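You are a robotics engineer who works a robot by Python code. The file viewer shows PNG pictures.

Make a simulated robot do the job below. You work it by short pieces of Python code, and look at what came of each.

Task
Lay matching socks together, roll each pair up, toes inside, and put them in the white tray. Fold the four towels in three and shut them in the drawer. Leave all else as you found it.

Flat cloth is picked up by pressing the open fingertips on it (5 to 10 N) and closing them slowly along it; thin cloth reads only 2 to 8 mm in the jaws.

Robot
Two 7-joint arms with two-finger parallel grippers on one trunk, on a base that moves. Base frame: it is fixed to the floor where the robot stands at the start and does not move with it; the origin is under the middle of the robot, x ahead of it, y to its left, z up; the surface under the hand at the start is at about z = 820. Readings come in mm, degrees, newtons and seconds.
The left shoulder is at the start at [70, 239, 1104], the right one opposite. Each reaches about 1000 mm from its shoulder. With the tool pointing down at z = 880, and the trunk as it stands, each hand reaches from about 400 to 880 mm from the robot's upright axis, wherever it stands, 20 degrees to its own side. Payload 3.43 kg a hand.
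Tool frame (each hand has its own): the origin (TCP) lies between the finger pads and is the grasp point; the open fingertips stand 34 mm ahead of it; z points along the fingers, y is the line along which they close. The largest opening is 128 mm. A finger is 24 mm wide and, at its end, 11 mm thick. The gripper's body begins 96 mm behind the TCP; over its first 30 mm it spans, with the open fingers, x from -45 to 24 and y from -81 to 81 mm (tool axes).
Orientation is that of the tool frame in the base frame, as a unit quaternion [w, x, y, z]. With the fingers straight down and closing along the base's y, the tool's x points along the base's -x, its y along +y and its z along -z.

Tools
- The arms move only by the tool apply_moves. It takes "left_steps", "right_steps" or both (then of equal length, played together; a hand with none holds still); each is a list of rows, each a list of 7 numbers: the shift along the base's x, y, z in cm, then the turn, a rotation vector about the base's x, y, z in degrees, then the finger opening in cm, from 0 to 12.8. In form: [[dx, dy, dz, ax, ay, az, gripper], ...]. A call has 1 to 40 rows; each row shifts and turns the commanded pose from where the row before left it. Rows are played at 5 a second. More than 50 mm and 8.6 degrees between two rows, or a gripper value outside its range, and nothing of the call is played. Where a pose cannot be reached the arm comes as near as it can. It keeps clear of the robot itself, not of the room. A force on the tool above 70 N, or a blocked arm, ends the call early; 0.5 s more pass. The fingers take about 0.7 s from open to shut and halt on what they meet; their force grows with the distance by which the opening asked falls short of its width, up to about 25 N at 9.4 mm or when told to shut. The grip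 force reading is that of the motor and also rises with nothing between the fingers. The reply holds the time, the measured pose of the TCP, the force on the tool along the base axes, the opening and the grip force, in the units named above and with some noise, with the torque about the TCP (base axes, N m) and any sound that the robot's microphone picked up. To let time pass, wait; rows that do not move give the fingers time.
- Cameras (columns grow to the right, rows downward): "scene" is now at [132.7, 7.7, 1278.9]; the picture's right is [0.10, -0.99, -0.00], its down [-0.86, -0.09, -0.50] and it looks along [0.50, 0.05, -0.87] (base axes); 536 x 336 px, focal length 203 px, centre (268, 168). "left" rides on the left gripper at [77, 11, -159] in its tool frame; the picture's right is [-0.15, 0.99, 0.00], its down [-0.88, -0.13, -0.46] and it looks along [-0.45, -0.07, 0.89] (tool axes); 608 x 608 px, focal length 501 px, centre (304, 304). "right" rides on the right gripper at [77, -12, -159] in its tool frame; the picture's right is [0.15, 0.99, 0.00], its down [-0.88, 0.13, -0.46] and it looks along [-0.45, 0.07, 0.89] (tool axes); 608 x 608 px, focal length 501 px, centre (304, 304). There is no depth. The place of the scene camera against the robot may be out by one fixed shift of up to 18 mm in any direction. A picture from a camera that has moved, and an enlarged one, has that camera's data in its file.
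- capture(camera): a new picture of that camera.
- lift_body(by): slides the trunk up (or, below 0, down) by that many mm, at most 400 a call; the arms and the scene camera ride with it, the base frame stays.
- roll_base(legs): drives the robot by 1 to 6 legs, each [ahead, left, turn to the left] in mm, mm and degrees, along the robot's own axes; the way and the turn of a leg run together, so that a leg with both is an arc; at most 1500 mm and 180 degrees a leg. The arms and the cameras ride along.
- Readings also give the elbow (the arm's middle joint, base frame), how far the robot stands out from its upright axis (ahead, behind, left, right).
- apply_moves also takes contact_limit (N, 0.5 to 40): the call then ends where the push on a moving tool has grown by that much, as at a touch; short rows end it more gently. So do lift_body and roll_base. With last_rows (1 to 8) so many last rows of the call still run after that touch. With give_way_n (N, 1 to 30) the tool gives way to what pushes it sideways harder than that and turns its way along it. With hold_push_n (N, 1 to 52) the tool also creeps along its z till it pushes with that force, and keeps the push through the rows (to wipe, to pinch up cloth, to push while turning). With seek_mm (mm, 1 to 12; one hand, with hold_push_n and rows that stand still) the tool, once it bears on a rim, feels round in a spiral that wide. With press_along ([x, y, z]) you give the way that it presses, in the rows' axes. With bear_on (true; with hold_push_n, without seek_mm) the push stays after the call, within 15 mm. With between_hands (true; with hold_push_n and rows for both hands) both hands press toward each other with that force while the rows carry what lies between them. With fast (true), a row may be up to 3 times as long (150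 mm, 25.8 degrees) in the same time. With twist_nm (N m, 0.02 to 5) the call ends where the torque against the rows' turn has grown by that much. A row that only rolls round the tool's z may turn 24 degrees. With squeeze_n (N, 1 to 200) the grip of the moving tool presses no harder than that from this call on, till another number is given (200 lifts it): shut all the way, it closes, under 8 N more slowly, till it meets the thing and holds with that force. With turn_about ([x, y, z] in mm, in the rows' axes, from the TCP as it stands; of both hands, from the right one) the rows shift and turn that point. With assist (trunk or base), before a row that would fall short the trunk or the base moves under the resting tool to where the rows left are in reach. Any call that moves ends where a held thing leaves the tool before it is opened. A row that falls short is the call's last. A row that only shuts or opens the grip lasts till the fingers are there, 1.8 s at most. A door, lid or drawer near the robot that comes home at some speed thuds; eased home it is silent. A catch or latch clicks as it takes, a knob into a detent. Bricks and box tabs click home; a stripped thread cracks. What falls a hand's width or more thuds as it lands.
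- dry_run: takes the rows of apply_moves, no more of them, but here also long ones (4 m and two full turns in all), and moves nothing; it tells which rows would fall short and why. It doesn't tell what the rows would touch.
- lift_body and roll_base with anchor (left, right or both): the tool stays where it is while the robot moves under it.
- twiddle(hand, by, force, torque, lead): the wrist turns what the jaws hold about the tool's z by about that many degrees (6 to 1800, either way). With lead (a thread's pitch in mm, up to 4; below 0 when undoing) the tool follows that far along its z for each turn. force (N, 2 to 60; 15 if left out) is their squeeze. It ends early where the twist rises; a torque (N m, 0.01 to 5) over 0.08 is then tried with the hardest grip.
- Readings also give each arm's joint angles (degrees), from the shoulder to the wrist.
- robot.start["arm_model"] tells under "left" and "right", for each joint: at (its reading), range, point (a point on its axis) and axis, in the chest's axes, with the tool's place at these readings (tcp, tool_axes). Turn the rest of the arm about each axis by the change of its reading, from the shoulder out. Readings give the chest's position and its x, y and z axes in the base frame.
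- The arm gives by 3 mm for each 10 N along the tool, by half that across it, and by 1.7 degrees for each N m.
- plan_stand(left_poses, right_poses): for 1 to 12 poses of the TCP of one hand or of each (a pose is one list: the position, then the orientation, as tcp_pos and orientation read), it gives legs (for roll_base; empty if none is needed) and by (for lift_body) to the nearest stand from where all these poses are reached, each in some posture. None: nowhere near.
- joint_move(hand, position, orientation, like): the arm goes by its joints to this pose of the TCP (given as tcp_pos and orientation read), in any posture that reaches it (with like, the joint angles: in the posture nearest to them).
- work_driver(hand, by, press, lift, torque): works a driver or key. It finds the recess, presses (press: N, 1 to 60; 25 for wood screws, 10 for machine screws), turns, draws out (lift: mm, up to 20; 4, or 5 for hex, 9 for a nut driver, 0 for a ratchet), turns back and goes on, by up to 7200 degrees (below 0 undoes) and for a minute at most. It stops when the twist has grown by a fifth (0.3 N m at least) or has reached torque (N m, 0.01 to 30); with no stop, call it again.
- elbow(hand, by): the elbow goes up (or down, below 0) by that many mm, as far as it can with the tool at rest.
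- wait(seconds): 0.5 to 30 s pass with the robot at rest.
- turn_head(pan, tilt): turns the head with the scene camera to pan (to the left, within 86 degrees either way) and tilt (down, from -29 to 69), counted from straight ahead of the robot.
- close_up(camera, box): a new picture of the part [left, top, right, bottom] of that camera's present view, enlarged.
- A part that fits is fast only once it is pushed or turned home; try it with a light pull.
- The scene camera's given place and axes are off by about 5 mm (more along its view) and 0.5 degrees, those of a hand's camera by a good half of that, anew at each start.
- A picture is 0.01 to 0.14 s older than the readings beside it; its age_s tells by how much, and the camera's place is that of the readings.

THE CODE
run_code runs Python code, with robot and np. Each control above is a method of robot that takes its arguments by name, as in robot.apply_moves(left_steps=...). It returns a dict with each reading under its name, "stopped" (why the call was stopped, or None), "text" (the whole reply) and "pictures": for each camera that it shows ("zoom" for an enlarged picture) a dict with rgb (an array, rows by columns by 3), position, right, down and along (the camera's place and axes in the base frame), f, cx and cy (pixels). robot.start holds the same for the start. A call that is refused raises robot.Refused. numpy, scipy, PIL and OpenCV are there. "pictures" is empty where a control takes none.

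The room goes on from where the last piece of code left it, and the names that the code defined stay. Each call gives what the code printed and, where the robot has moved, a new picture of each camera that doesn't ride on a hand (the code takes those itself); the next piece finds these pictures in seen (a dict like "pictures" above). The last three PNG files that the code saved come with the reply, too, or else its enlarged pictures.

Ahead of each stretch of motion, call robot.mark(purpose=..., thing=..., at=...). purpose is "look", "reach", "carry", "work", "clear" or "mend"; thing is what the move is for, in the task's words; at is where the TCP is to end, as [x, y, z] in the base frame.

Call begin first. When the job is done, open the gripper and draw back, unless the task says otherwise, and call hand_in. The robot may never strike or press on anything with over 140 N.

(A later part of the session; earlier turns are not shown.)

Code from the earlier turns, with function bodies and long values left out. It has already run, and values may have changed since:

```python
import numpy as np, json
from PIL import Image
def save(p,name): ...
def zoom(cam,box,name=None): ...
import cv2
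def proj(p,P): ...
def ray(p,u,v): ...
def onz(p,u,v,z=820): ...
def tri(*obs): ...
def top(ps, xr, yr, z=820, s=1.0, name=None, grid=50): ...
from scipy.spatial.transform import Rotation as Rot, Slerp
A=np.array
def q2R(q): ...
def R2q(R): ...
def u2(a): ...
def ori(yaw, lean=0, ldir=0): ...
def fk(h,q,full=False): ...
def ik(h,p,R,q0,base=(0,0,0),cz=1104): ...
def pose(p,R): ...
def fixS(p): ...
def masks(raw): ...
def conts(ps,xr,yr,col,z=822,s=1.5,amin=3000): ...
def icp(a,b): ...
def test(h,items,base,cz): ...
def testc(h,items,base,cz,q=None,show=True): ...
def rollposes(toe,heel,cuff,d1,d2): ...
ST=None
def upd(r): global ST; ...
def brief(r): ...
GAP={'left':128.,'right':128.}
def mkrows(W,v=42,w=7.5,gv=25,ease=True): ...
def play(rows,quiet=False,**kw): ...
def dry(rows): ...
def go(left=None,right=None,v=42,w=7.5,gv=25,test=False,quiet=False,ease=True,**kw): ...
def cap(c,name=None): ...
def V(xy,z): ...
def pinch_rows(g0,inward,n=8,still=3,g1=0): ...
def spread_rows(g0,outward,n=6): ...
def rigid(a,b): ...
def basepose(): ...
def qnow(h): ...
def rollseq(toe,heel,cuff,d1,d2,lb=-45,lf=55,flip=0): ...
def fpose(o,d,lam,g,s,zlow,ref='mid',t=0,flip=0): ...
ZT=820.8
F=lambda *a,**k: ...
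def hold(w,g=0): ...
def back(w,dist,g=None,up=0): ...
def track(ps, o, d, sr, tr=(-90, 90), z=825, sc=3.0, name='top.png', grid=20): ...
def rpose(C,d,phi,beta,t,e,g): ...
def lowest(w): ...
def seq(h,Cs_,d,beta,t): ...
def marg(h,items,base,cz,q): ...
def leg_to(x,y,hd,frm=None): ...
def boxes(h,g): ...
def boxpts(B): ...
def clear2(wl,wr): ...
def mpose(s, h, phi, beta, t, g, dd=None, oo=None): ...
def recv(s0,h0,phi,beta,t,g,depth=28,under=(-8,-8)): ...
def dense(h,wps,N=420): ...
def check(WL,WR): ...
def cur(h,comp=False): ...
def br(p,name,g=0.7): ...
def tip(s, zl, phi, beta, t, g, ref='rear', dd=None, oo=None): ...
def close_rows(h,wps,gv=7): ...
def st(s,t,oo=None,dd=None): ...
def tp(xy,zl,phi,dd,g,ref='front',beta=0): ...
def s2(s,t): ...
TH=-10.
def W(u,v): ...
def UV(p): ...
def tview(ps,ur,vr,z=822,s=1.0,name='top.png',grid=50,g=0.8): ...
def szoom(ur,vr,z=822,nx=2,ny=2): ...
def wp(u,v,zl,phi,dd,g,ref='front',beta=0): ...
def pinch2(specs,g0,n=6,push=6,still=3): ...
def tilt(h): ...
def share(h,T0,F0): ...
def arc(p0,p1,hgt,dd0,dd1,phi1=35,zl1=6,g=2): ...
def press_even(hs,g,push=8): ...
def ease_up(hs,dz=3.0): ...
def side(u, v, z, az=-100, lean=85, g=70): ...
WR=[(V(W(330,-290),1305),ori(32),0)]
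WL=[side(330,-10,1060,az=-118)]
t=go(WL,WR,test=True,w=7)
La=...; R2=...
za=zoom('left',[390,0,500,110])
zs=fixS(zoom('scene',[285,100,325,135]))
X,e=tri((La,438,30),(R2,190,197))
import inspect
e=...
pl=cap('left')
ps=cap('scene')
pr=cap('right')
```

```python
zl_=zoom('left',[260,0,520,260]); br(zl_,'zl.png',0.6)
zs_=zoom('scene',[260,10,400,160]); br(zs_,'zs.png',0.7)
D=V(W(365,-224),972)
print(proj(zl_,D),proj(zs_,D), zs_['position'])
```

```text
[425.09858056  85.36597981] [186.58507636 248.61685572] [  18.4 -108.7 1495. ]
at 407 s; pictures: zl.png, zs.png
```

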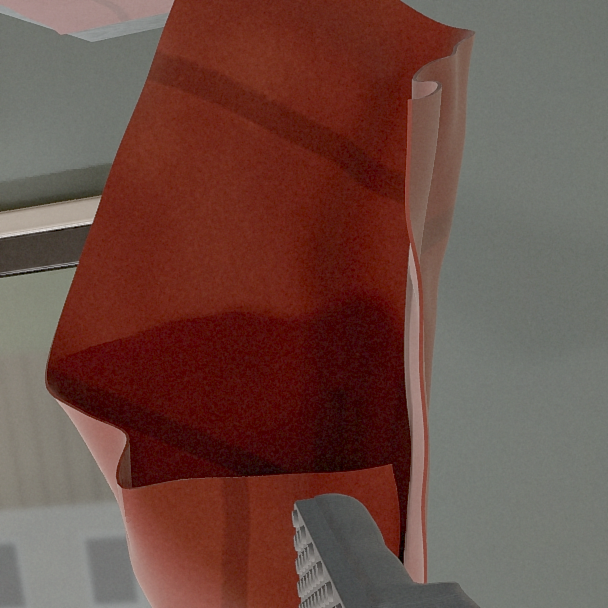

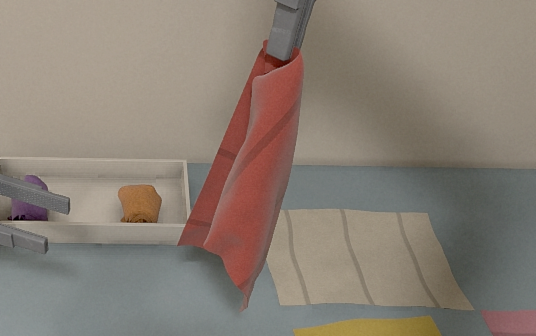

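```python
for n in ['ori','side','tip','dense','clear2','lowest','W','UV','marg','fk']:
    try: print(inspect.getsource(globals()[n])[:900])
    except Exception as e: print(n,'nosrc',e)
X,e=tri((zl_,410,100),(fixS(zs_),179,245)); print(X,UV(X),e)
print(zl_['position'],UV(zl_['position']))
brief(ST)
```

```text
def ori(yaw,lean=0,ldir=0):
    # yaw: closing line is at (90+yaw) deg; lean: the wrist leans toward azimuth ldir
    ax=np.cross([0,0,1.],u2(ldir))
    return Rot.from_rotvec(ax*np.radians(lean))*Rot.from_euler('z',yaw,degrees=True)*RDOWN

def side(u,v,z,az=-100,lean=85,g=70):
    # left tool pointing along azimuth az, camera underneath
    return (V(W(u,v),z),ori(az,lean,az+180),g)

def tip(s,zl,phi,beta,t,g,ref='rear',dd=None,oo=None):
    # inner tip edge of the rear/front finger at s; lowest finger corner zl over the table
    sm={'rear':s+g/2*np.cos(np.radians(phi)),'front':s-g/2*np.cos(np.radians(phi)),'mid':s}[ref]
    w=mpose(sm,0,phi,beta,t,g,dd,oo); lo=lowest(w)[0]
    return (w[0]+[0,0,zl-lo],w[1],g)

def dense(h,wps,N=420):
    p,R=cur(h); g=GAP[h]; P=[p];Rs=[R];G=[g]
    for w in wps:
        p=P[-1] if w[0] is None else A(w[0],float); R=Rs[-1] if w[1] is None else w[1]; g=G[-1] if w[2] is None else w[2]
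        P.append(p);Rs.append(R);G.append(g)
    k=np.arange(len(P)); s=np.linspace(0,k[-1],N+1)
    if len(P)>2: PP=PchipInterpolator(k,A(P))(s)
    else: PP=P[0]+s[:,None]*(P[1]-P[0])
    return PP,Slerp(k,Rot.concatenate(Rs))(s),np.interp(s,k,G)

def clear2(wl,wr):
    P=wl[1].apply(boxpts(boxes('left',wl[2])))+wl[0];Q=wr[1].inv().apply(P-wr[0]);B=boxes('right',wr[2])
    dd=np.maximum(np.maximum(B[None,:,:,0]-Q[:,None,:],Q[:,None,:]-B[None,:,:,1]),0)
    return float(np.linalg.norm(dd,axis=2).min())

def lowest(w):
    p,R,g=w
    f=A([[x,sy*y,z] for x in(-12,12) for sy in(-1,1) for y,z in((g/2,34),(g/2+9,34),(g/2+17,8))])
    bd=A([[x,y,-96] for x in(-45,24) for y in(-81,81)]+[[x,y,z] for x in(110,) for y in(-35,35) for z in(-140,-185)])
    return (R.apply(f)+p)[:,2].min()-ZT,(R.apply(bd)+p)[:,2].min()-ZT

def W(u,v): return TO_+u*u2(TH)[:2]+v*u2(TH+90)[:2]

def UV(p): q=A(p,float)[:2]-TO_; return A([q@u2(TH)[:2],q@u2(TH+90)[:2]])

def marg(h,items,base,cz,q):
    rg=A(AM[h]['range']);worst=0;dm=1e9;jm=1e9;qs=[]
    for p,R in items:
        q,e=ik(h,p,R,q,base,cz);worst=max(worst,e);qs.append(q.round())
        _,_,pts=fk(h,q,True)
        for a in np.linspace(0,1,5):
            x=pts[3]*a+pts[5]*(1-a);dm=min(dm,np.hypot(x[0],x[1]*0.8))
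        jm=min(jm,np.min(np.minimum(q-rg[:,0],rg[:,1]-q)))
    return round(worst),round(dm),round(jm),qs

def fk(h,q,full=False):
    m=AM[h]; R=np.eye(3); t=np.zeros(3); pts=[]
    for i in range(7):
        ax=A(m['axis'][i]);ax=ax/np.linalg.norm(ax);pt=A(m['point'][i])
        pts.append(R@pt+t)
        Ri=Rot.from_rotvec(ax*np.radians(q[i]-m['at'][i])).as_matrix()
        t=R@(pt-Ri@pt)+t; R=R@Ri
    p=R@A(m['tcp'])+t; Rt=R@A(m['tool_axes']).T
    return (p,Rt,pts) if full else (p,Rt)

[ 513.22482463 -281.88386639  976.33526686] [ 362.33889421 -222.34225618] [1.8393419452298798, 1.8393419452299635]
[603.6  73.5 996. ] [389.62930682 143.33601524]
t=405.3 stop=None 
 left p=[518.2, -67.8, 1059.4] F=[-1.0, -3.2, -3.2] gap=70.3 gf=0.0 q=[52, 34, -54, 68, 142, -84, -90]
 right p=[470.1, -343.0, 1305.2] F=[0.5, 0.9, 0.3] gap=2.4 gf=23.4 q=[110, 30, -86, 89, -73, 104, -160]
at 407 s; pictures: none, as the robot has not moved
```

```python
D=X.copy()
az=-112
d=u2(az)
Rl=ori(az,85,az+180)
zt=Rl.apply([0,0,1])
tipL=D+A([0,0,14])+25*d
G=(tipL-34*zt,Rl,46)
pre=back(G,75)
print(G[0],pre[0],lowest(G))
go([pre,G],None,test=True)
check([pre,G],None)
robot.mark(purpose='reach',thing='red towel corner',at=[float(x) for x in G[0]])
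r=go([pre],None)
pl2=cap('left'); br(pl2,'l.png',0.6)
print(proj(pl2,D), proj(pl2,tipL))
```

```text
[ 516.54781727 -273.65917099  993.29856212] [ 544.53639994 -204.38499798  999.83524282] (np.float64(157.58093048575415), np.float64(75.11894931085567))
DRY 7 every row is in reach
hand clearance 270.4 lowest Lf,Lb,Rf,Rb [157.6  75.1 450.3 580.1]
t=409.1 stop=None 
 left p=[544.8, -204.2, 999.6] F=[-1.4, -3.8, -3.2] gap=46.2 gf=0.0 q=[53, 18, -56, 54, 136, -76, -95]
 right p=[469.7, -343.4, 1304.9] F=[0.3, 0.4, -0.3] gap=2.4 gf=23.0 q=[110, 30, -86, 89, -73, 104, -160]
 !left joints allow a turn about the tool's z of: [80.0, -280.0]
[300.59307858 190.67274521] [305.45021025 208.83077334]
at 409 s; pictures: scene, l.png
```

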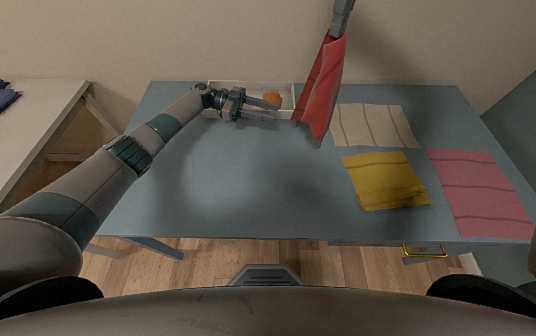

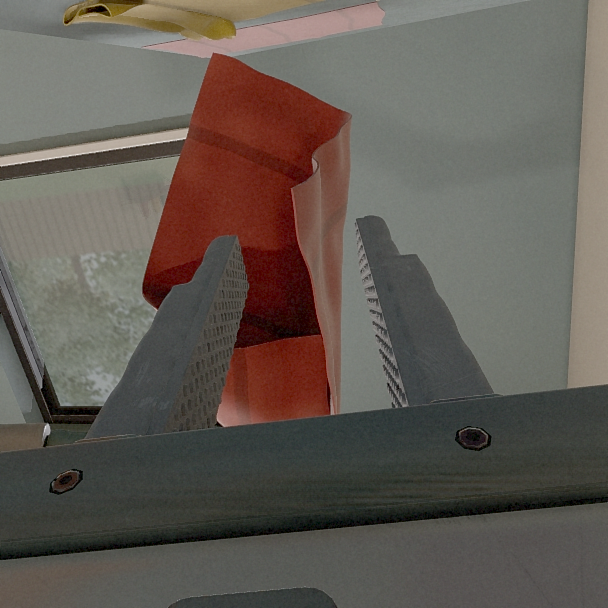

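```python
z2=zoom('left',[240,110,400,270]); br(z2,'zl.png',0.6)
X2,e=tri((zl_,410,100),(pl2,292,189)); print(X2,e)
X3,e=tri((zl_,410,100),(pl2,292,189),(fixS(zs_),179,245)); print(X3,e)
X4,e=tri((zl_,440,93),(pl2,318,168)); print('bend',X4,e)
```

```text
[ 512.91071471 -274.89688401  974.68156264] [1.0483071981148775, 1.0483071981148382]
[ 511.79177072 -281.17487316  976.08402819] [1.0818924834059525, 2.739840951865239, 3.134892840880531]
bend [ 510.71540879 -316.65844537  971.66333992] [1.3698586594957123, 1.369858659495724]
at 409 s; pictures: zl.png
```

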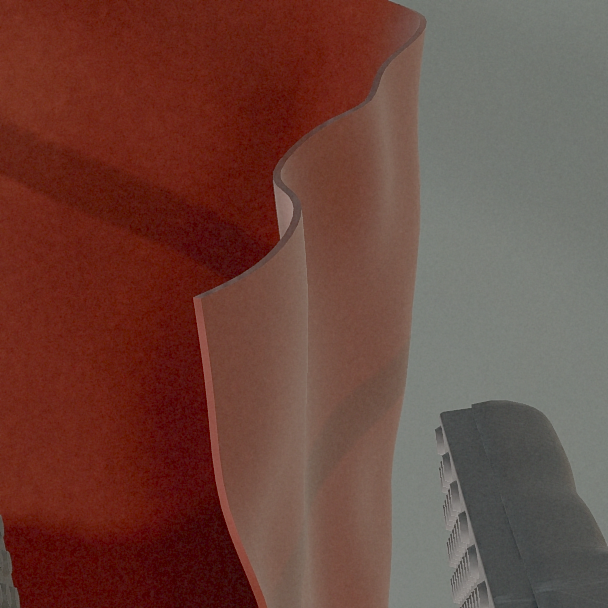

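```python
tipL=A([511.5,-290,988])+13*d
G=(tipL-34*zt,Rl,42)
r=go([G],None,quiet=True)
r=play({'left':[[0,0,0,0,0,0,2.4],[0,0,0,0,0,0,1.0],[0,0,0,0,0,0,0],[0,0,0,0,0,0,0]]})
pl3=cap('left'); br(pl3,'l.png',0.6)
zs_=zoom('scene',[240,10,400,170]); br(zs_,'zs.png',0.7)
```

```text
t=421.0 stop=None 
 left p=[519.8, -271.1, 990.9] F=[-1.2, -3.4, -2.9] gap=2.1 gf=3.9 q=[52, 14, -59, 55, 136, -69, -95]
 right p=[469.8, -343.7, 1304.9] F=[0.3, 0.6, 0.1] gap=2.4 gf=22.9 q=[110, 30, -86, 89, -73, 104, -160]
 !left joints allow a turn about the tool's z of: [80.0, -280.0]
at 421 s; pictures: scene, l.png, zs.png
```

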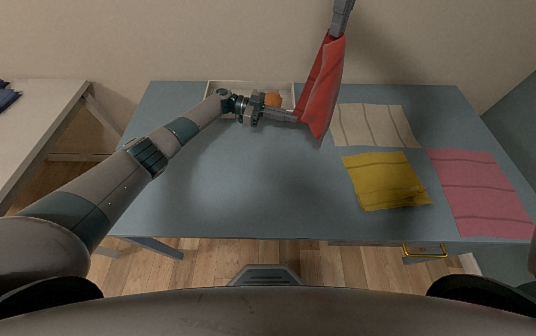

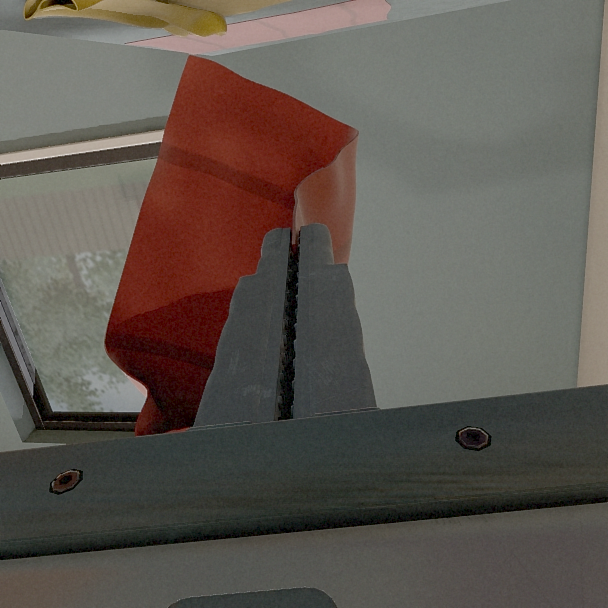

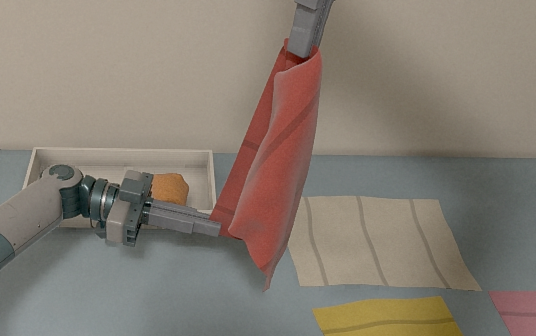

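```python
def tw(u,v,z,R,g=0): return (V(W(u,v),z)-R.apply([0,0,34]),R,g)
R0=cur('left')[1]; R3=ori(-190,45,80)
sl=Slerp([0,1],Rot.concatenate([R0,R3]))
WL=[tw(375,-265,1075,sl(0.33)),tw(392,-300,1120,sl(0.7)),tw(398,-320,1125,R3)]
WR=[tw(235,-305,1310,ori(35)),tw(138,-318,1235,ori(38)),tw(110,-320,1125,ori(40))]
check(WL,WR)
go(WL,WR,test=True)
WL2=[tw(398,-312,1070,R3),tw(398,-190,960,R3),tw(398,-45,833,R3)]
WR2=[tw(110,-312,1070,ori(43)),tw(110,-190,960,ori(58)),tw(110,-45,826,ori(72))]
check(WL+WL2,WR+WR2)
go(WL+WL2,WR+WR2,test=True)
print(GAP)
```

```text
hand clearance 160.8 lowest Lf,Lb,Rf,Rb [155.3  72.  304.2 434.2]
DRY 14 every row is in reach
hand clearance 152.8 lowest Lf,Lb,Rf,Rb [  3.7  46.8   5.2 135.2]
DRY 24 every row is in reach
{'left': 0, 'right': 0.0}
at 421 s; pictures: scene
```

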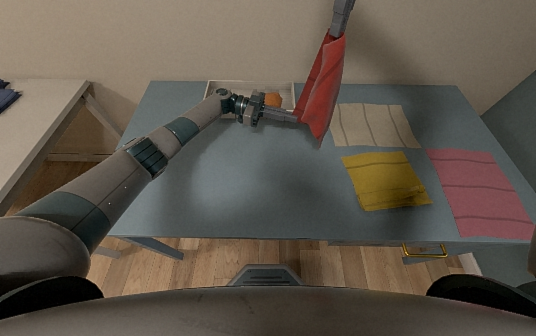

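```python
robot.mark(purpose='work',thing='red towel: spread it out',at=[float(x) for x in WL[-1][0]])
r=go(WL,WR,v=36)
pl=cap('left'); pr=cap('right'); br(pl,'l.png',0.7); br(pr,'r.png',0.7)
zs_=zoom('scene',[230,40,430,240]); br(zs_,'zs.png',0.7)
```

```text
t=425.1 stop=None 
 left p=[534.8, -359.3, 1148.9] F=[-1.0, -1.1, -1.9] gap=2.1 gf=4.6 q=[80, 9, -71, 73, 98, -64, -123]
 right p=[248.3, -332.5, 1158.8] F=[0.9, 0.6, -0.4] gap=2.4 gf=23.5 q=[102, 45, -88, 139, -77, 90, -135]
 !left joints allow a turn about the tool's z of: [40.0, -320.0]
 !right joints allow a turn about the tool's z of: [310.0, -40.0]
at 426 s; pictures: scene, l.png, r.png, zs.png
```

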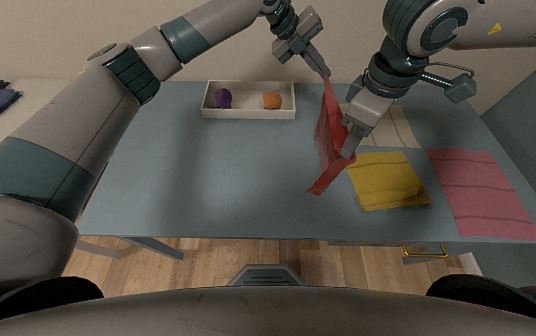

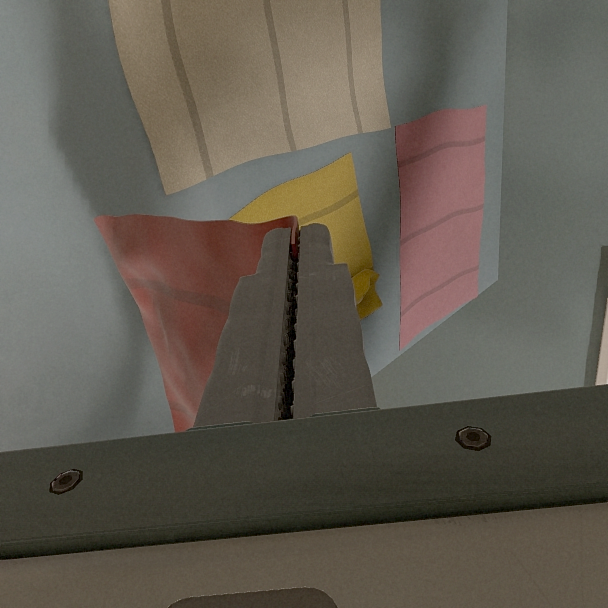

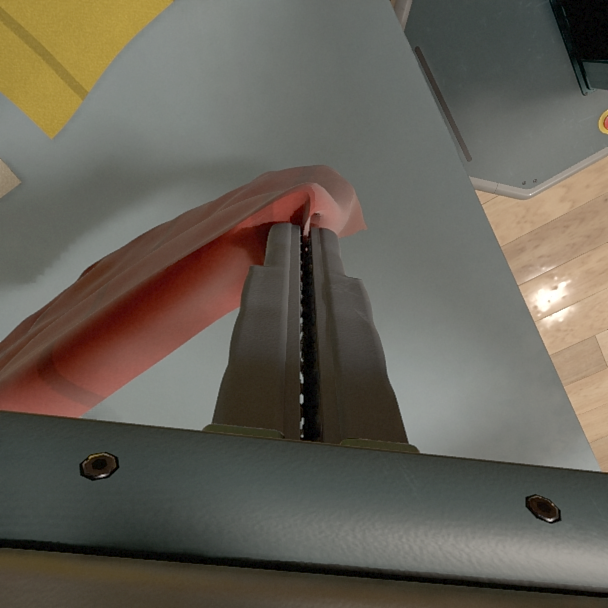

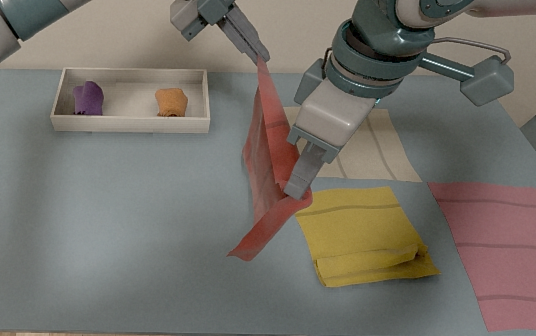

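```python
zs2=zoom('scene',[290,120,370,210]); br(zs2,'zs.png',0.7)
zr=zoom('right',[240,140,400,300]); br(zr,'zr.png',0.7)
X,e=tri((pl,95,217),(fixS(zs_),243,152)); print('far bottom',UV(X),X[2],e)
X,e=tri((pr,365,231),(fixS(zs_),228,255)); print('near bottom',UV(X),X[2],e)
X,e=tri((pr,365,231),(fixS(zs_),249,261)); print('near bottom alt',UV(X),X[2],e)
```

```text
far bottom [ 386.7135316  -328.61334139] 894.3685788603946 [2.668581038796572, 2.6685810387964755]
near bottom [  93.14567146 -257.86194015] 957.3559338140371 [2.7228331526868743, 2.7228331526869116]
near bottom alt [  78.94489684 -278.1130333 ] 992.5608999469076 [16.206857574590515, 16.206857574590487]
at 427 s; pictures: zs.png, zr.png
```

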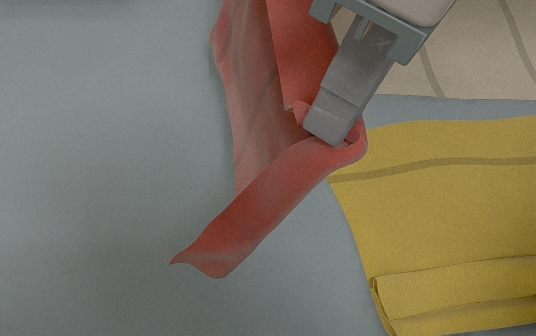

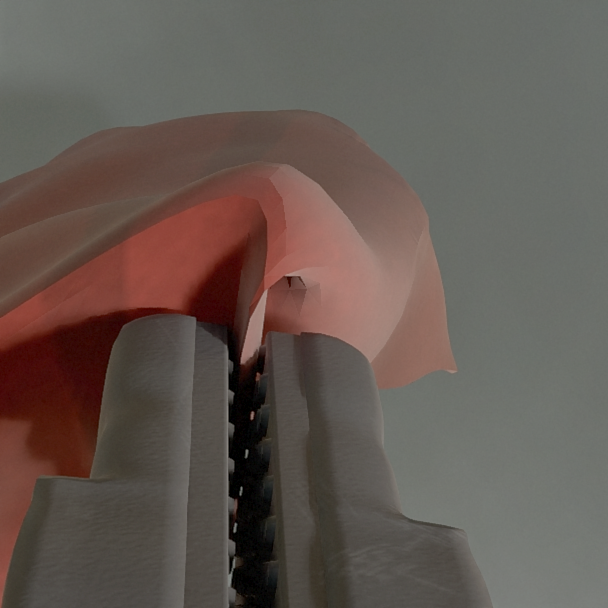

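```python
WL=[tw(400,-325,1085,R3)]
for yw,ln in ((70,50),(62,50),(62,40)):
    WR=[tw(102,-325,1085,ori(yw,ln,180+yw))]
    check(WL,WR); t_=go(WL,WR,test=True)
    print(ik('right',WR[0][0],WR[0][1],A(ST['right_joint angles']),basepose(),ST['chest position'][2]))
```

```text
hand clearance 159.2 lowest Lf,Lb,Rf,Rb [255.7 298.8 255.  291.8]
DRY 9 right hand would fall short: row 3, 4, 5, 6, 7, 9 (row 3: joint 4 at its end (1 is at the shoulder); short by 4.0 mm and 3.0 degrees; another posture of the arm reaches the last pose; with assist the robot looks for a place from which the rows are in reach)
(array([ 116.42278845,   64.87736243, -144.        ,  141.        ,
       -119.11689104,   12.707399  , -169.        ]), 73.38929326735204)
hand clearance 159.2 lowest Lf,Lb,Rf,Rb [255.7 298.8 255.  291.8]
DRY 9 right hand would fall short: row 3, 4, 5, 6, 7, 8, 9 (row 3: joint 4 at its end (1 is at the shoulder); short by 6.0 mm and 5.0 degrees; the last pose is in reach with the trunk moved by 50.0 mm; with assist the robot looks for a place from which the rows are in reach)
(array([ 117.71963459,   68.33506428, -144.        ,  141.        ,
       -115.60900006,   14.45840227, -169.        ]), 59.252507613583035)
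hand clearance 159.2 lowest Lf,Lb,Rf,Rb [255.7 298.8 256.5 326.8]
DRY 8 right hand would fall short: row 3, 4, 5, 6, 7, 8 (row 3: joint 4 at its end (1 is at the shoulder); short by 5.0 mm and 3.0 degrees; the last pose is in reach with the trunk moved by 100.0 mm; with assist the robot looks for a place from which the rows are in reach)
(array([ 125.09311505,   60.30027164, -144.        ,  141.        ,
       -103.4602841 ,   24.71797367, -169.        ]), 56.41750371849792)
at 427 s; pictures: scene
```

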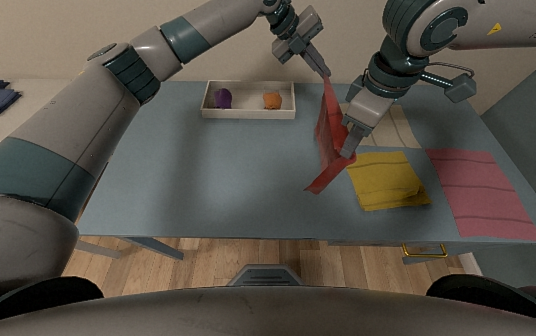

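```python
for (u0,v0,yw,ln) in ((150,-240,68,45),(170,-220,70,45),(170,-220,70,55)):
    WL=[tw(u0+297,v0,1088,R3)]
    WR=[tw(u0,v0,1088,ori(yw,ln,180+yw))]
    WL2=[tw(u0+297,v0+25,1045,R3),tw(u0+297,v0+150,940,R3),tw(u0+297,v0+280,833,R3)]
    WR2=[tw(u0,v0+25,1045,ori(yw,ln,180+yw)),tw(u0,v0+150,940,ori(76,ln*.6,256)),tw(u0,v0+280,826,ori(80))]
    print(u0,v0,yw,ln)
    check(WL+WL2,WR+WR2); t_=go(WL+WL2,WR+WR2,test=True)
    print(ik('right',WR[0][0],WR[0][1],A(ST['right_joint angles']),basepose(),ST['chest position'][2]))
```

```text
150 -240 68 45
hand clearance 159.2 lowest Lf,Lb,Rf,Rb [  3.7  46.8   5.2 135.2]
DRY 18 left hand would fall short: row 17, 18 (row 17: joint 7 at its end (1 is at the shoulder); short by 34.0 mm and 0.0 degrees; another posture of the arm reaches the last pose; with assist the robot looks for a place from which the rows are in reach)
(array([ 124.72976874,   50.79319021, -144.        ,  139.278785  ,
       -104.45085425,   12.767314  , -169.        ]), 5.854208651849215)
170 -220 70 45
hand clearance 159.2 lowest Lf,Lb,Rf,Rb [  3.7  46.8   5.2 135.2]
DRY 18 left hand would fall short: row 16, 17, 18 (row 16: joint 7 at its end (1 is at the shoulder); short by 37.0 mm and 0.0 degrees; another posture of the arm reaches the last pose; with assist the robot looks for a place from which the rows are in reach)
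(array([ 124.17263218,   45.02737699, -144.        ,  135.76043905,
       -102.97102733,    9.12584196, -169.        ]), 9.700349201717613)
170 -220 70 55
hand clearance 159.2 lowest Lf,Lb,Rf,Rb [  3.7  46.8   5.2 135.2]
DRY 20 left hand would fall short: row 17, 18, 19, 20 (row 17: joint 7 at its end (1 is at the shoulder); short by 4.0 mm and 0.0 degrees; another posture of the arm reaches the last pose; with assist the robot looks for a place from which the rows are in reach)
(array([ 118.7416593 ,   50.91354077, -144.        ,  134.94554017,
       -110.7269462 ,    0.87775989, -169.        ]), 9.635617667052431)
at 427 s; pictures: scene
```

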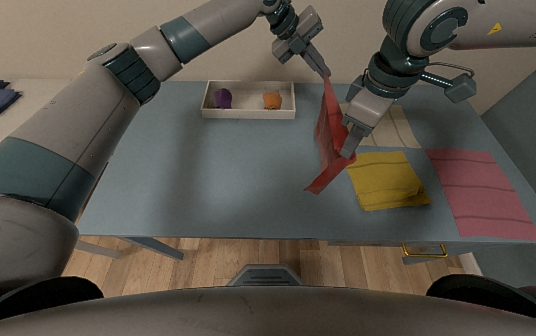

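```python
u0,v0,yw,ln=150,-250,64,42
R4=ori(-176,42,94)
WL=[tw(u0+297,v0,1088,R3)]
WR=[tw(u0,v0,1088,ori(yw,ln,180+yw))]
WL2=[tw(u0+297,v0+25,1045,R3),tw(u0+297,v0+150,940,ori(-183,43,87)),tw(u0+297,v0+280,833,R4)]
WR2=[tw(u0,v0+25,1045,ori(yw,ln,180+yw)),tw(u0,v0+150,940,ori(74,ln*.6,254)),tw(u0,v0+280,826,ori(80))]
check(WL+WL2,WR+WR2); t_=go(WL+WL2,WR+WR2,test=True)
if 'every row' in t_:
    r=go(WL,WR,v=36)
    pl=cap('left'); pr=cap('right'); br(pl,'l.png',0.7); br(pr,'r.png',0.7)
    zs_=zoom('scene',[200,40,400,240]); br(zs_,'zs.png',0.7)
```

```text
hand clearance 150.7 lowest Lf,Lb,Rf,Rb [  4.2  54.6   5.2 135.2]
DRY 17 every row is in reach
t=428.9 stop=None 
 left p=[596.0, -300.1, 1112.0] F=[-2.3, -1.1, -1.3] gap=2.1 gf=4.1 q=[77, 12, -69, 64, 102, -67, -137]
 right p=[289.6, -293.2, 1114.3] F=[3.7, 2.0, 1.5] gap=2.4 gf=23.0 q=[94, 64, -100, 143, -101, 43, -172]
 !left joints allow a turn about the tool's z of: [30.0, -330.0]
 !right joints allow a turn about the tool's z of: [340.0, 0.0]
at 430 s; pictures: scene, l.png, r.png, zs.png
```

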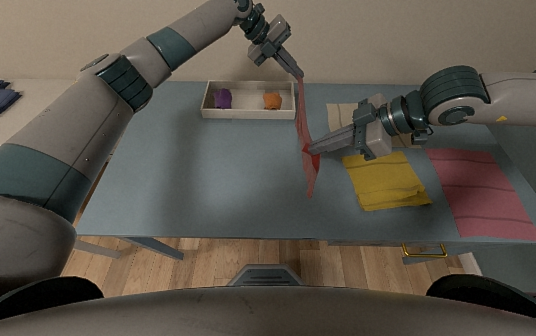

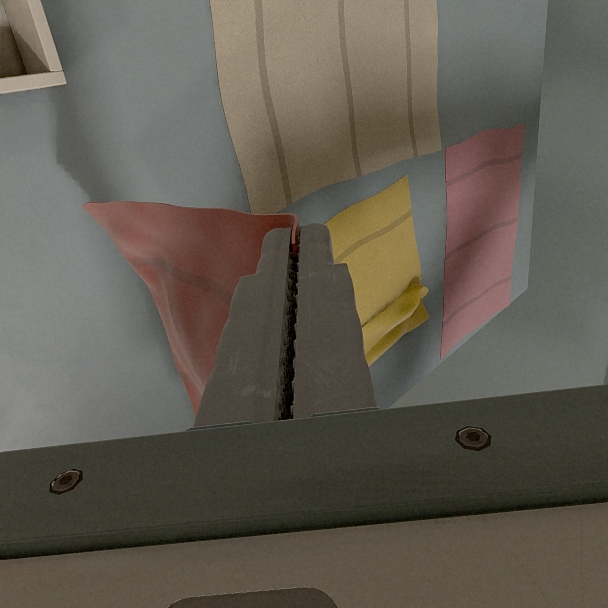

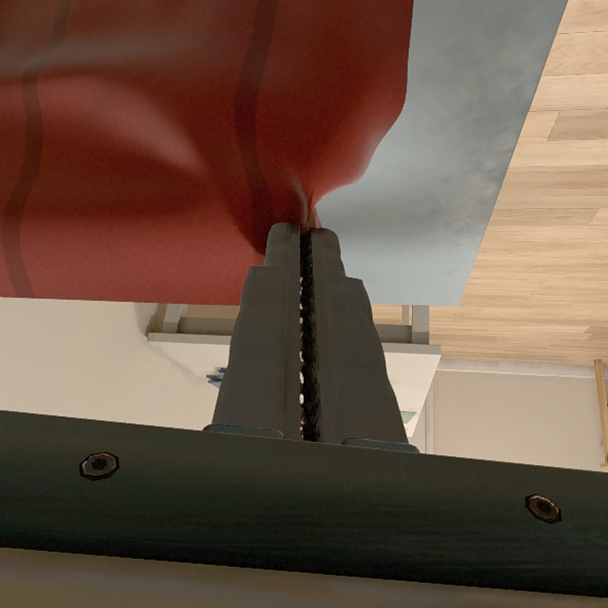

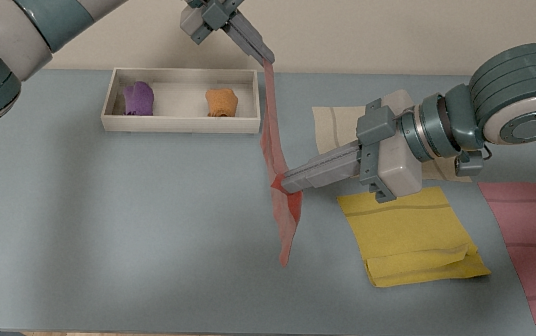

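```python
uL=u0+295;uR=u0+4
WL2=[tw(uL,v0+18,1064,R3),tw(uL,v0+62,1032,R3),tw(uL,v0+170,935,ori(-183,43,87)),tw(uL,v0+282,833,R4)]
WR2=[tw(uR,v0+18,1064,ori(yw,ln,180+yw)),tw(uR,v0+62,1032,ori(yw+3,ln*.85,183+yw)),tw(uR,v0+170,935,ori(74,ln*.4,254)),tw(uR,v0+282,827,ori(80))]
check(WL2,WR2); t_=go(WL2,WR2,test=True,v=30)
if 'every row' in t_:
    robot.mark(purpose='work',thing='red towel: lay it flat',at=[float(x) for x in WL2[-1][0]])
    r=go(WL2,WR2,v=30)
    pl=cap('left'); pr=cap('right'); br(pl,'l.png',0.7); br(pr,'r.png',0.7)
    zs_=zoom('scene',[160,60,360,240]); br(zs_,'zs.png',0.7)
```

```text
hand clearance 144.9 lowest Lf,Lb,Rf,Rb [  4.2  54.6   6.2 136.2]
DRY 15 every row is in reach
t=435.4 stop=None 
 left p=[636.7, -21.5, 858.1] F=[-1.6, -1.1, -1.4] gap=2.1 gf=4.1 q=[55, 34, -67, 63, 102, -56, -157]
 right p=[351.5, 6.4, 860.7] F=[2.0, 0.1, 0.8] gap=2.4 gf=22.9 q=[79, -9, -113, 89, -102, 69, -167]
 !left joints allow a turn about the tool's z of: [10.0, -350.0]
 !right joints allow a turn about the tool's z of: [360.0, 0.0]
at 435 s; pictures: scene, l.png, r.png, zs.png
```

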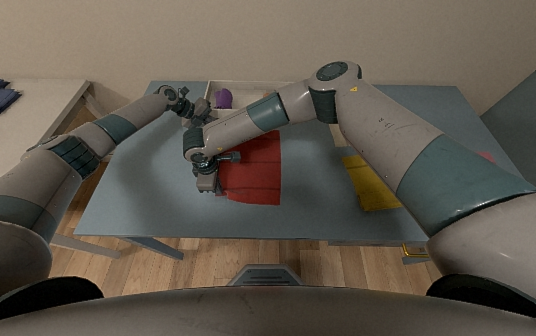

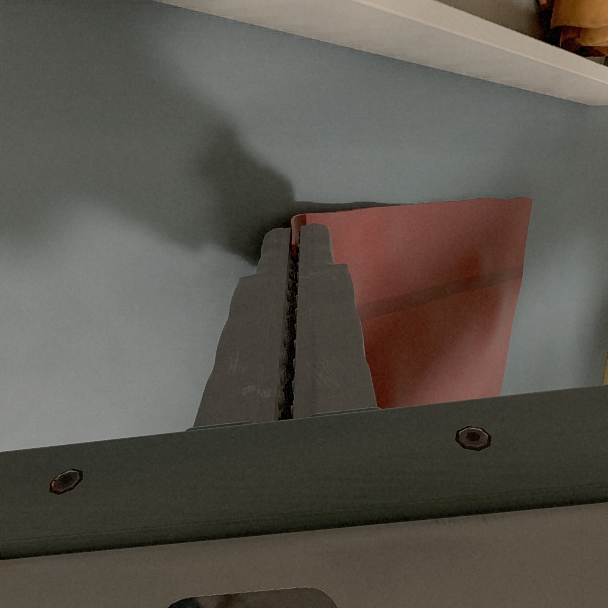

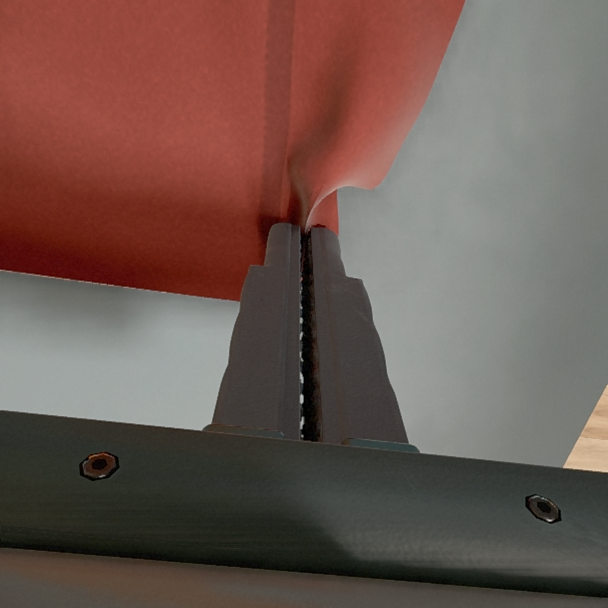

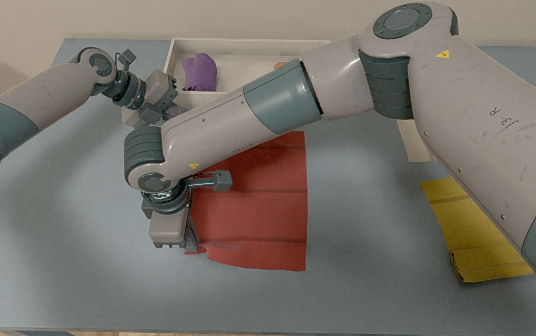

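```python
robot.mark(purpose='clear',thing='red towel',at=[float(x) for x in cur('right')[0]+[0,0,120]])
r=play({'right':[[0,0,0,0,0,0,0]]*2+spread_rows(44,-u2(TH)[:2])},hold_push_n=3)
pL,RL=cur('left'); pR,RR=cur('right')
WL=[(pL+[0,0,7]+5*u2(94),RL,22),(pL+[0,0,20]+42*u2(94),RL,30),(pL+[0,0,110]+90*u2(120),ori(-160,30,110),40)]
WR=[(pR+[0,0,12],RR,46),(pR+[0,0,55],RR,46),(pR+[0,0,150]+60*u2(-100),ori(62),46)]
check(WL,WR); t_=go(WL,WR,test=True)
if 'every row' in t_:
    r=go(WL,WR,v=36)
    pl=cap('left'); pr=cap('right'); br(pl,'l.png',0.7); br(pr,'r.png',0.7)
    zs_=zoom('scene',[160,60,360,240]); br(zs_,'zs.png',0.7)
```

```text
t=437.5 stop=None 
 left p=[637.3, -21.2, 858.7] F=[-0.1, -1.7, -1.7] gap=2.1 gf=4.1 q=[55, 34, -67, 63, 102, -56, -157]
 right p=[332.2, 10.8, 859.8] F=[1.2, 1.2, 0.0] gap=44.4 gf=0.1 q=[79, -9, -114, 92, -103, 69, -164]
 !right joints allow a turn about the tool's z of: [360.0, -10.0]
hand clearance 155.9 lowest Lf,Lb,Rf,Rb [  4.5  55.5   4.9 134.8]
DRY 6 every row is in reach
t=440.4 stop=None 
 left p=[592.2, 54.0, 969.3] F=[-0.5, -0.8, -1.2] gap=39.2 gf=0.1 q=[64, 51, -73, 94, 85, -59, -113]
 right p=[321.4, -50.8, 1009.7] F=[0.3, 0.3, 0.2] gap=44.4 gf=0.0 q=[92, 1, -103, 110, -93, 77, -142]
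 !left joints allow a turn about the tool's z of: [50.0, -290.0]
 !right joints allow a turn about the tool's z of: [320.0, -20.0]
at 440 s; pictures: scene, l.png, r.png, zs.png
```

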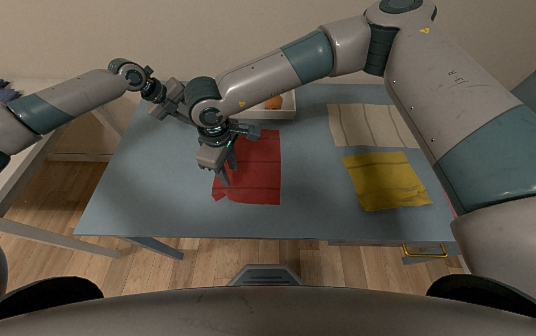

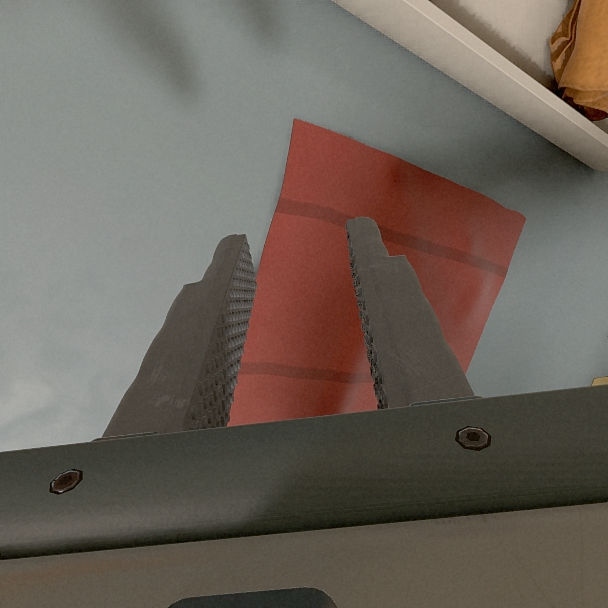

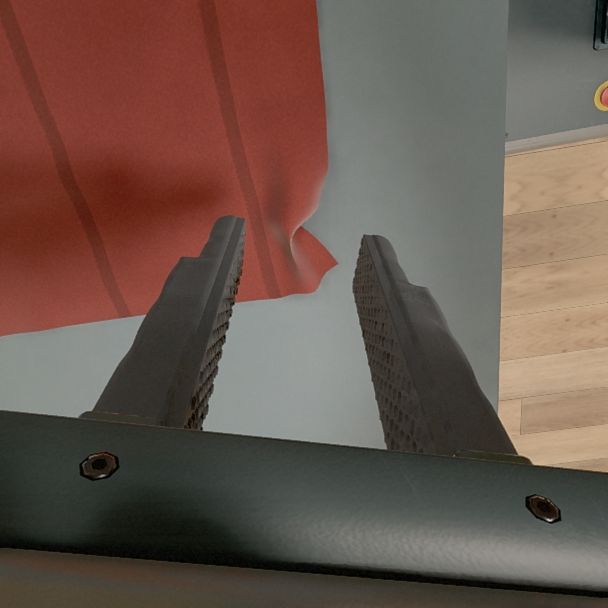

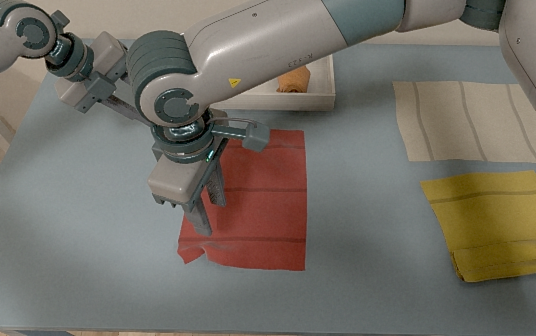

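```python
print(ST['stands out'],ST['trunk travel left (down, up)'],ST['chest position'],basepose())
robot.mark(purpose='look',thing='floor in front of the drawer',at=[float(x) for x in cur('right')[0]])
r=upd(robot.turn_head(pan=-86,tilt=45))
s1=cap('scene'); br(s1,'s.png',0.7)
_=tview(fixS(s1),(-1500,200),(-1500,300),z=0,s=0.4,grid=200,name='top.png')
```

```text
[730.0, 300.0, 640.0, 300.0] [-799.0, 141.0] [-111.2, -85.4, 1318.3] (-118.8, -84.8, -9.7)
at 442 s; pictures: scene, s.png, top.png
```

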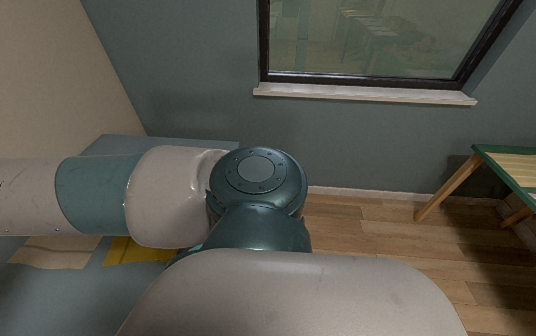

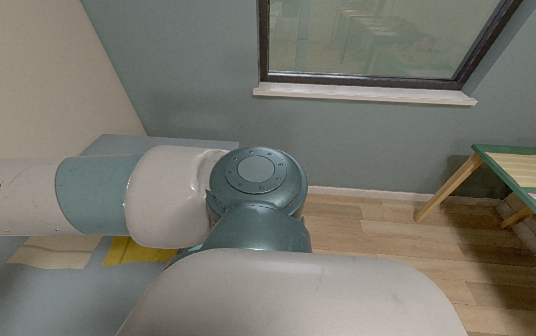

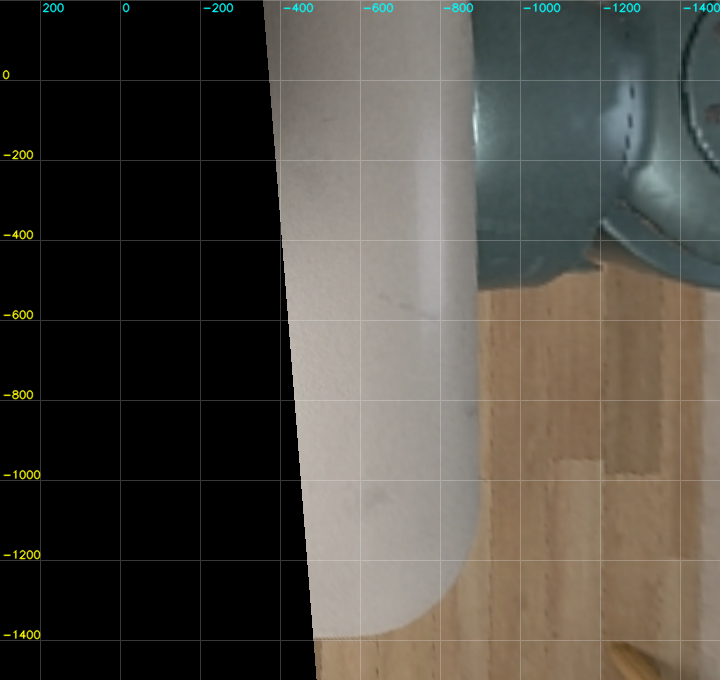

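```python
robot.mark(purpose='reach',thing='drawer handle',at=[float(x) for x in V(W(-50,-705),735)])
r=upd(robot.turn_head(pan=0,tilt=52))
r=upd(robot.roll_base(legs=[leg_to(*W(-700,-600),-10)])); brief(r); print(basepose(),UV(basepose()))
s1=fixS(cap('scene'))
c=proj(s1,[V(W(-48,-705),732)])[0]; print(c)
zh=fixS(zoom('scene',[int(c[0]-45),int(c[1]-30),int(c[0]+45),int(c[1]+27)])); br(zh,'zh.png',0.7)
zd=fixS(zoom('scene',[int(c[0]-110),int(c[1]-80),int(c[0]+110),int(c[1]+58)])); br(zd,'zd.png',0.7)
```

```text
t=448.3 stop=None 
 left p=[109.0, -333.3, 969.8] F=[-0.2, -0.6, -0.9] gap=39.2 gf=0.1 q=[64, 51, -73, 94, 85, -59, -113]
 right p=[-162.6, -435.3, 1010.4] F=[0.8, 0.8, 0.4] gap=44.4 gf=0.0 q=[92, 1, -103, 110, -93, 77, -142]
(-597.7, -467.1, -10.0) [-699.54604202 -597.65461187]
[288.86541584 182.11729166]
at 448 s; pictures: scene, zh.png, zd.png
```

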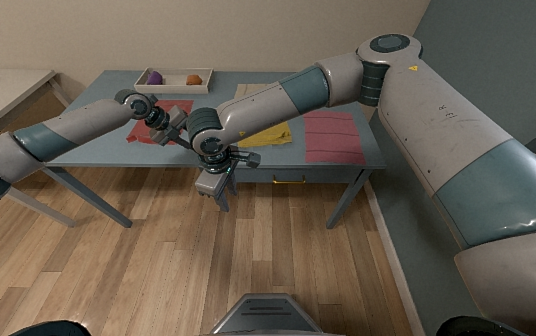

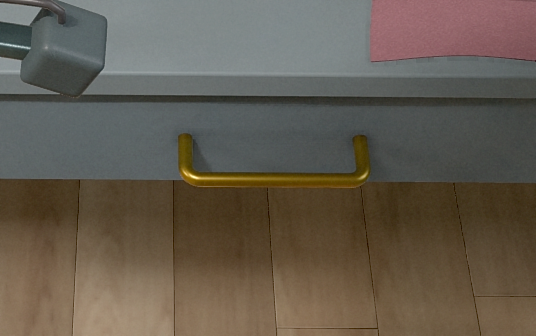

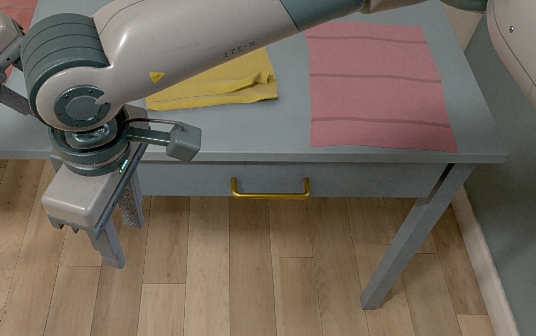

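```python
def onu(p,x,y,u):
    d=ray(p,x,y); n=u2(TH); o=p['position']
    t=(u-UV(o)[0])/(d@n); P=o+t*d; return np.r_[UV(P),P[2]].round(1)
def ouv(p,x,y,z):
    P=onz(p,x,y,z); return np.r_[UV(P),z].round(1)
print('bar on z732',ouv(zh,273,180,732),'ends',ouv(zh,185,175,732),ouv(zh,363,175,732))
print('posts on z732',ouv(zh,185,138,732),ouv(zh,360,140,732))
print('table top edge',ouv(zh,273,75,ZT))
uf=ouv(zh,185,138,732)[0]
print('front top/bottom',onu(zh,273,103,uf),onu(zh,273,181,uf),'table lower edge',onu(zh,273,96,ouv(zh,273,75,ZT)[0]))
ps0=fixS(ps)
big=cv2.resize(ps['rgb'][230:275,390:460],None,fx=8,fy=8,interpolation=cv2.INTER_CUBIC); Image.fromarray(big).save('big.png')
for nm,(a,b) in {'L':((185,176),(407.5,254.5)),'R':((363,177),(446,255.5))}.items():
    X,e=tri((zh,*a),(ps0,*b)); print(nm,UV(X),X[2],e)
print('front ends',onu(zd,140,180,uf),onu(zd,440,180,uf),onu(zd,430,197,uf))
```

```text
bar on z732 [ -50.4 -704.7  732. ] ends [ -45.5 -636.3  732. ] [ -45.8 -775.4  732. ]
posts on z732 [ -10. -637.  732.] [ -12.2 -776.7  732. ]
table top edge [ -16.6 -699.6  820.8]
front top/bottom [ -10.  -703.6  778. ] [ -10.  -712.5  669.9] table lower edge [ -16.6 -701.7  795.4]
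L [ -44.1025259  -637.41414672] 731.3484103384278 [1.9384784845208378, 1.9384784845208314]
R [ -44.37347591 -776.35227952] 727.4755177861201 [0.30594389420118506, 0.30594389420125495]
front ends [ -10.  -455.3  728.5] [  -10.  -1038.8   726.6] [  -10.  -1039.5   666.9]
at 448 s; pictures: big.png
```

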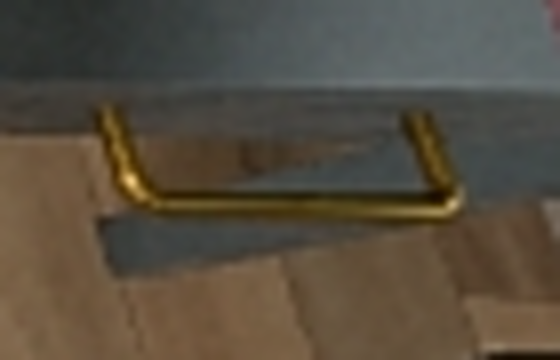

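```python
HB=V(W(-49,-705),730)
Rh=ori(-100,30,170); zt=Rh.apply([0,0,1])
G=(HB-14*zt,Rh,28)
pre=back(G,75)
WR=[(V(W(-170,-560),940),ori(-15,12,170),36),pre]
check([],WR+[G]); t_=go(None,WR+[G],test=True,w=8.3)
end=(G[0]-320*u2(TH),Rh,0)
print(marg('right',[(G[0],Rh),(end[0],Rh)],basepose(),ST['chest position'][2],A([60,20,-60,90,-70,60,0.])))
```

```text
hand clearance 135.4 lowest Lf,Lb,Rf,Rb [ 105.   190.9 -119.6  -36. ]
DRY 23 every row is in reach
(26, 228, 3, [array([  63.,   23., -110.,   86., -151.,   57.,    3.]), array([  65.,    8., -144.,  124., -161.,   91.,   56.])])
at 448 s; pictures: scene
```

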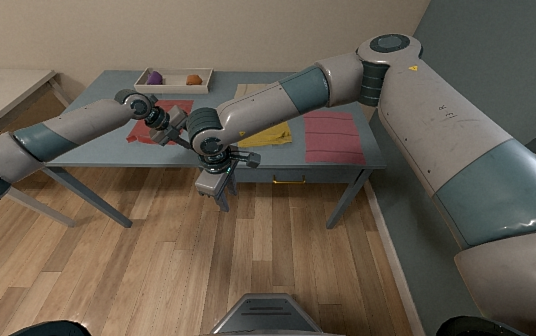

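```python
for ln in (30,20):
    Rh=ori(-100,ln,170); zt=Rh.apply([0,0,1]); G=(HB-14*zt,Rh,28); pre=back(G,75)
    WR=[(V(W(-170,-560),940),ori(-15,12,170),36),pre]
    end=(G[0]-330*u2(TH),Rh,28)
    go(None,WR+[G,end],test=True,w=8.3)
```

```text
DRY 31 right hand would fall short: row 29, 30 (row 29: joint 3, 5 at its end (1 is at the shoulder); short by 11.0 mm and 1.0 degrees; another posture of the arm reaches the last pose; with assist the robot looks for a place from which the rows are in reach)
DRY 31 every row is in reach
at 448 s; pictures: scene
```

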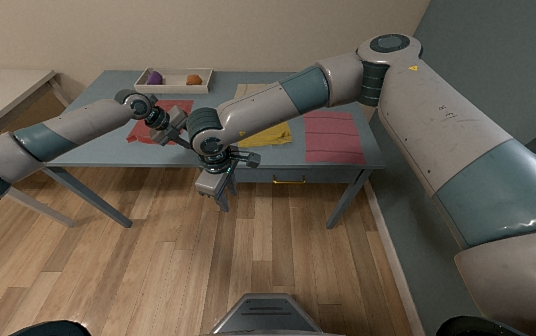

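```python
robot.mark(purpose='reach',thing='drawer handle',at=[float(x) for x in G[0]])
r=go(None,WR,w=8.3)
pr=cap('right'); br(pr,'r.png',0.7)
print(proj(pr,[V(W(-49,-705),730),V(W(-49,-650),730),V(W(-49,-760),730),V(W(-10,-637),730),V(W(-10,-776),730)]))
print(UV(ST['right_elbow']))
```

```text
t=453.0 stop=None 
 left p=[109.6, -333.0, 969.2] F=[0.2, -0.7, -1.1] gap=39.2 gf=0.2 q=[64, 51, -73, 94, 85, -59, -113]
 right p=[-5.1, -680.4, 813.5] F=[1.4, 2.3, 0.7] gap=28.3 gf=0.0 q=[63, 27, -96, 96, -137, 71, -10]
 !right joints allow a turn about the tool's z of: [220.0, -190.0]
[[304.59677727 219.18903489]
 [322.21539392 105.23635335]
 [290.09927308 312.95516366]
 [401.53517012  85.66785447]
 [347.32928932 333.62337155]]
[ -282.54132875 -1006.35152782]
at 453 s; pictures: scene, r.png
```

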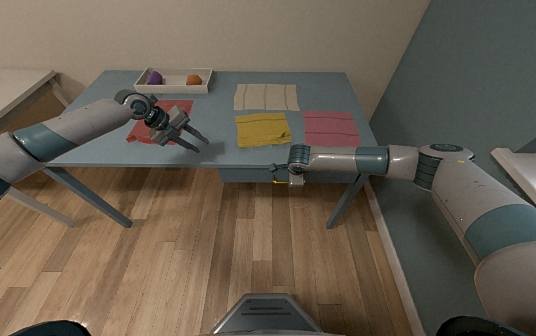

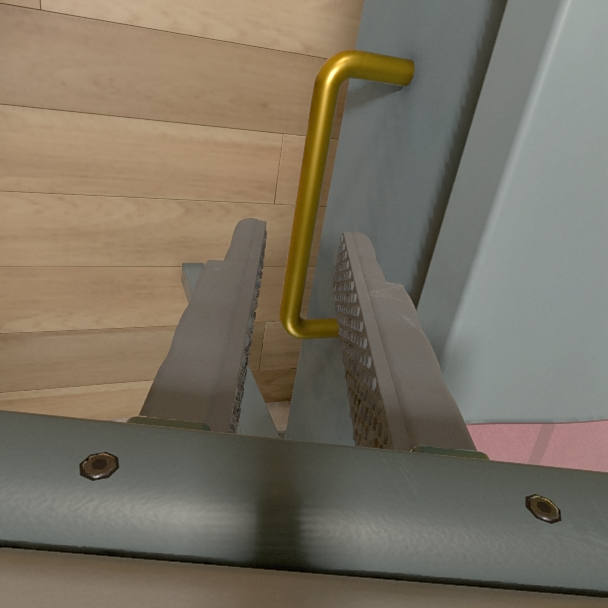

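```python
for nm,(a,b) in {'Lpost':((185,138),(410,72)),'Lcorner':((188,177),(333,70)),'Rcorner':((360,178),(293,326))}.items():
    X,e=tri((zh,*a),(pr,*b)); print(nm,UV(X),X[2],e)
X,e=tri((zh,188,177),(pr,333,70)); X2,e=tri((zh,360,178),(pr,293,326))
zb=float(np.clip((X[2]+X2[2])/2,728,738))
ub=ouv(pr,305,219,zb); print(ub)
HB=V(W(ub[0],-706),zb)
G=(HB-13*zt,Rh,28)
r=go(None,[G],v=30,quiet=True)
r=play({'right':[[0,0,0,0,0,0,1.6],[0,0,0,0,0,0,0],[0,0,0,0,0,0,0]]})
pr=cap('right'); br(pr,'r.png',0.7)
```

```text
Lpost [  -9.61799527 -633.79025108] 732.7960325198075 [3.29071161623778, 3.2907116162376844]
Lcorner [ -47.31362824 -636.63442662] 731.9482941563135 [1.9338724099195648, 1.9338724099195084]
Rcorner [ -41.45790023 -774.92454672] 720.4692384332096 [0.4795905445480728, 0.4795905445480608]
[ -48.  -705.6  728. ]
t=455.4 stop=None 
 left p=[109.6, -333.1, 969.2] F=[0.2, -0.7, -1.2] gap=39.2 gf=0.1 q=[64, 51, -73, 94, 85, -59, -113]
 right p=[21.2, -686.7, 741.2] F=[4.2, 1.7, 1.0] gap=11.9 gf=24.9 q=[58, 23, -96, 82, -139, 61, -15]
 !right joints allow a turn about the tool's z of: [220.0, -190.0]
at 455 s; pictures: scene, r.png
```

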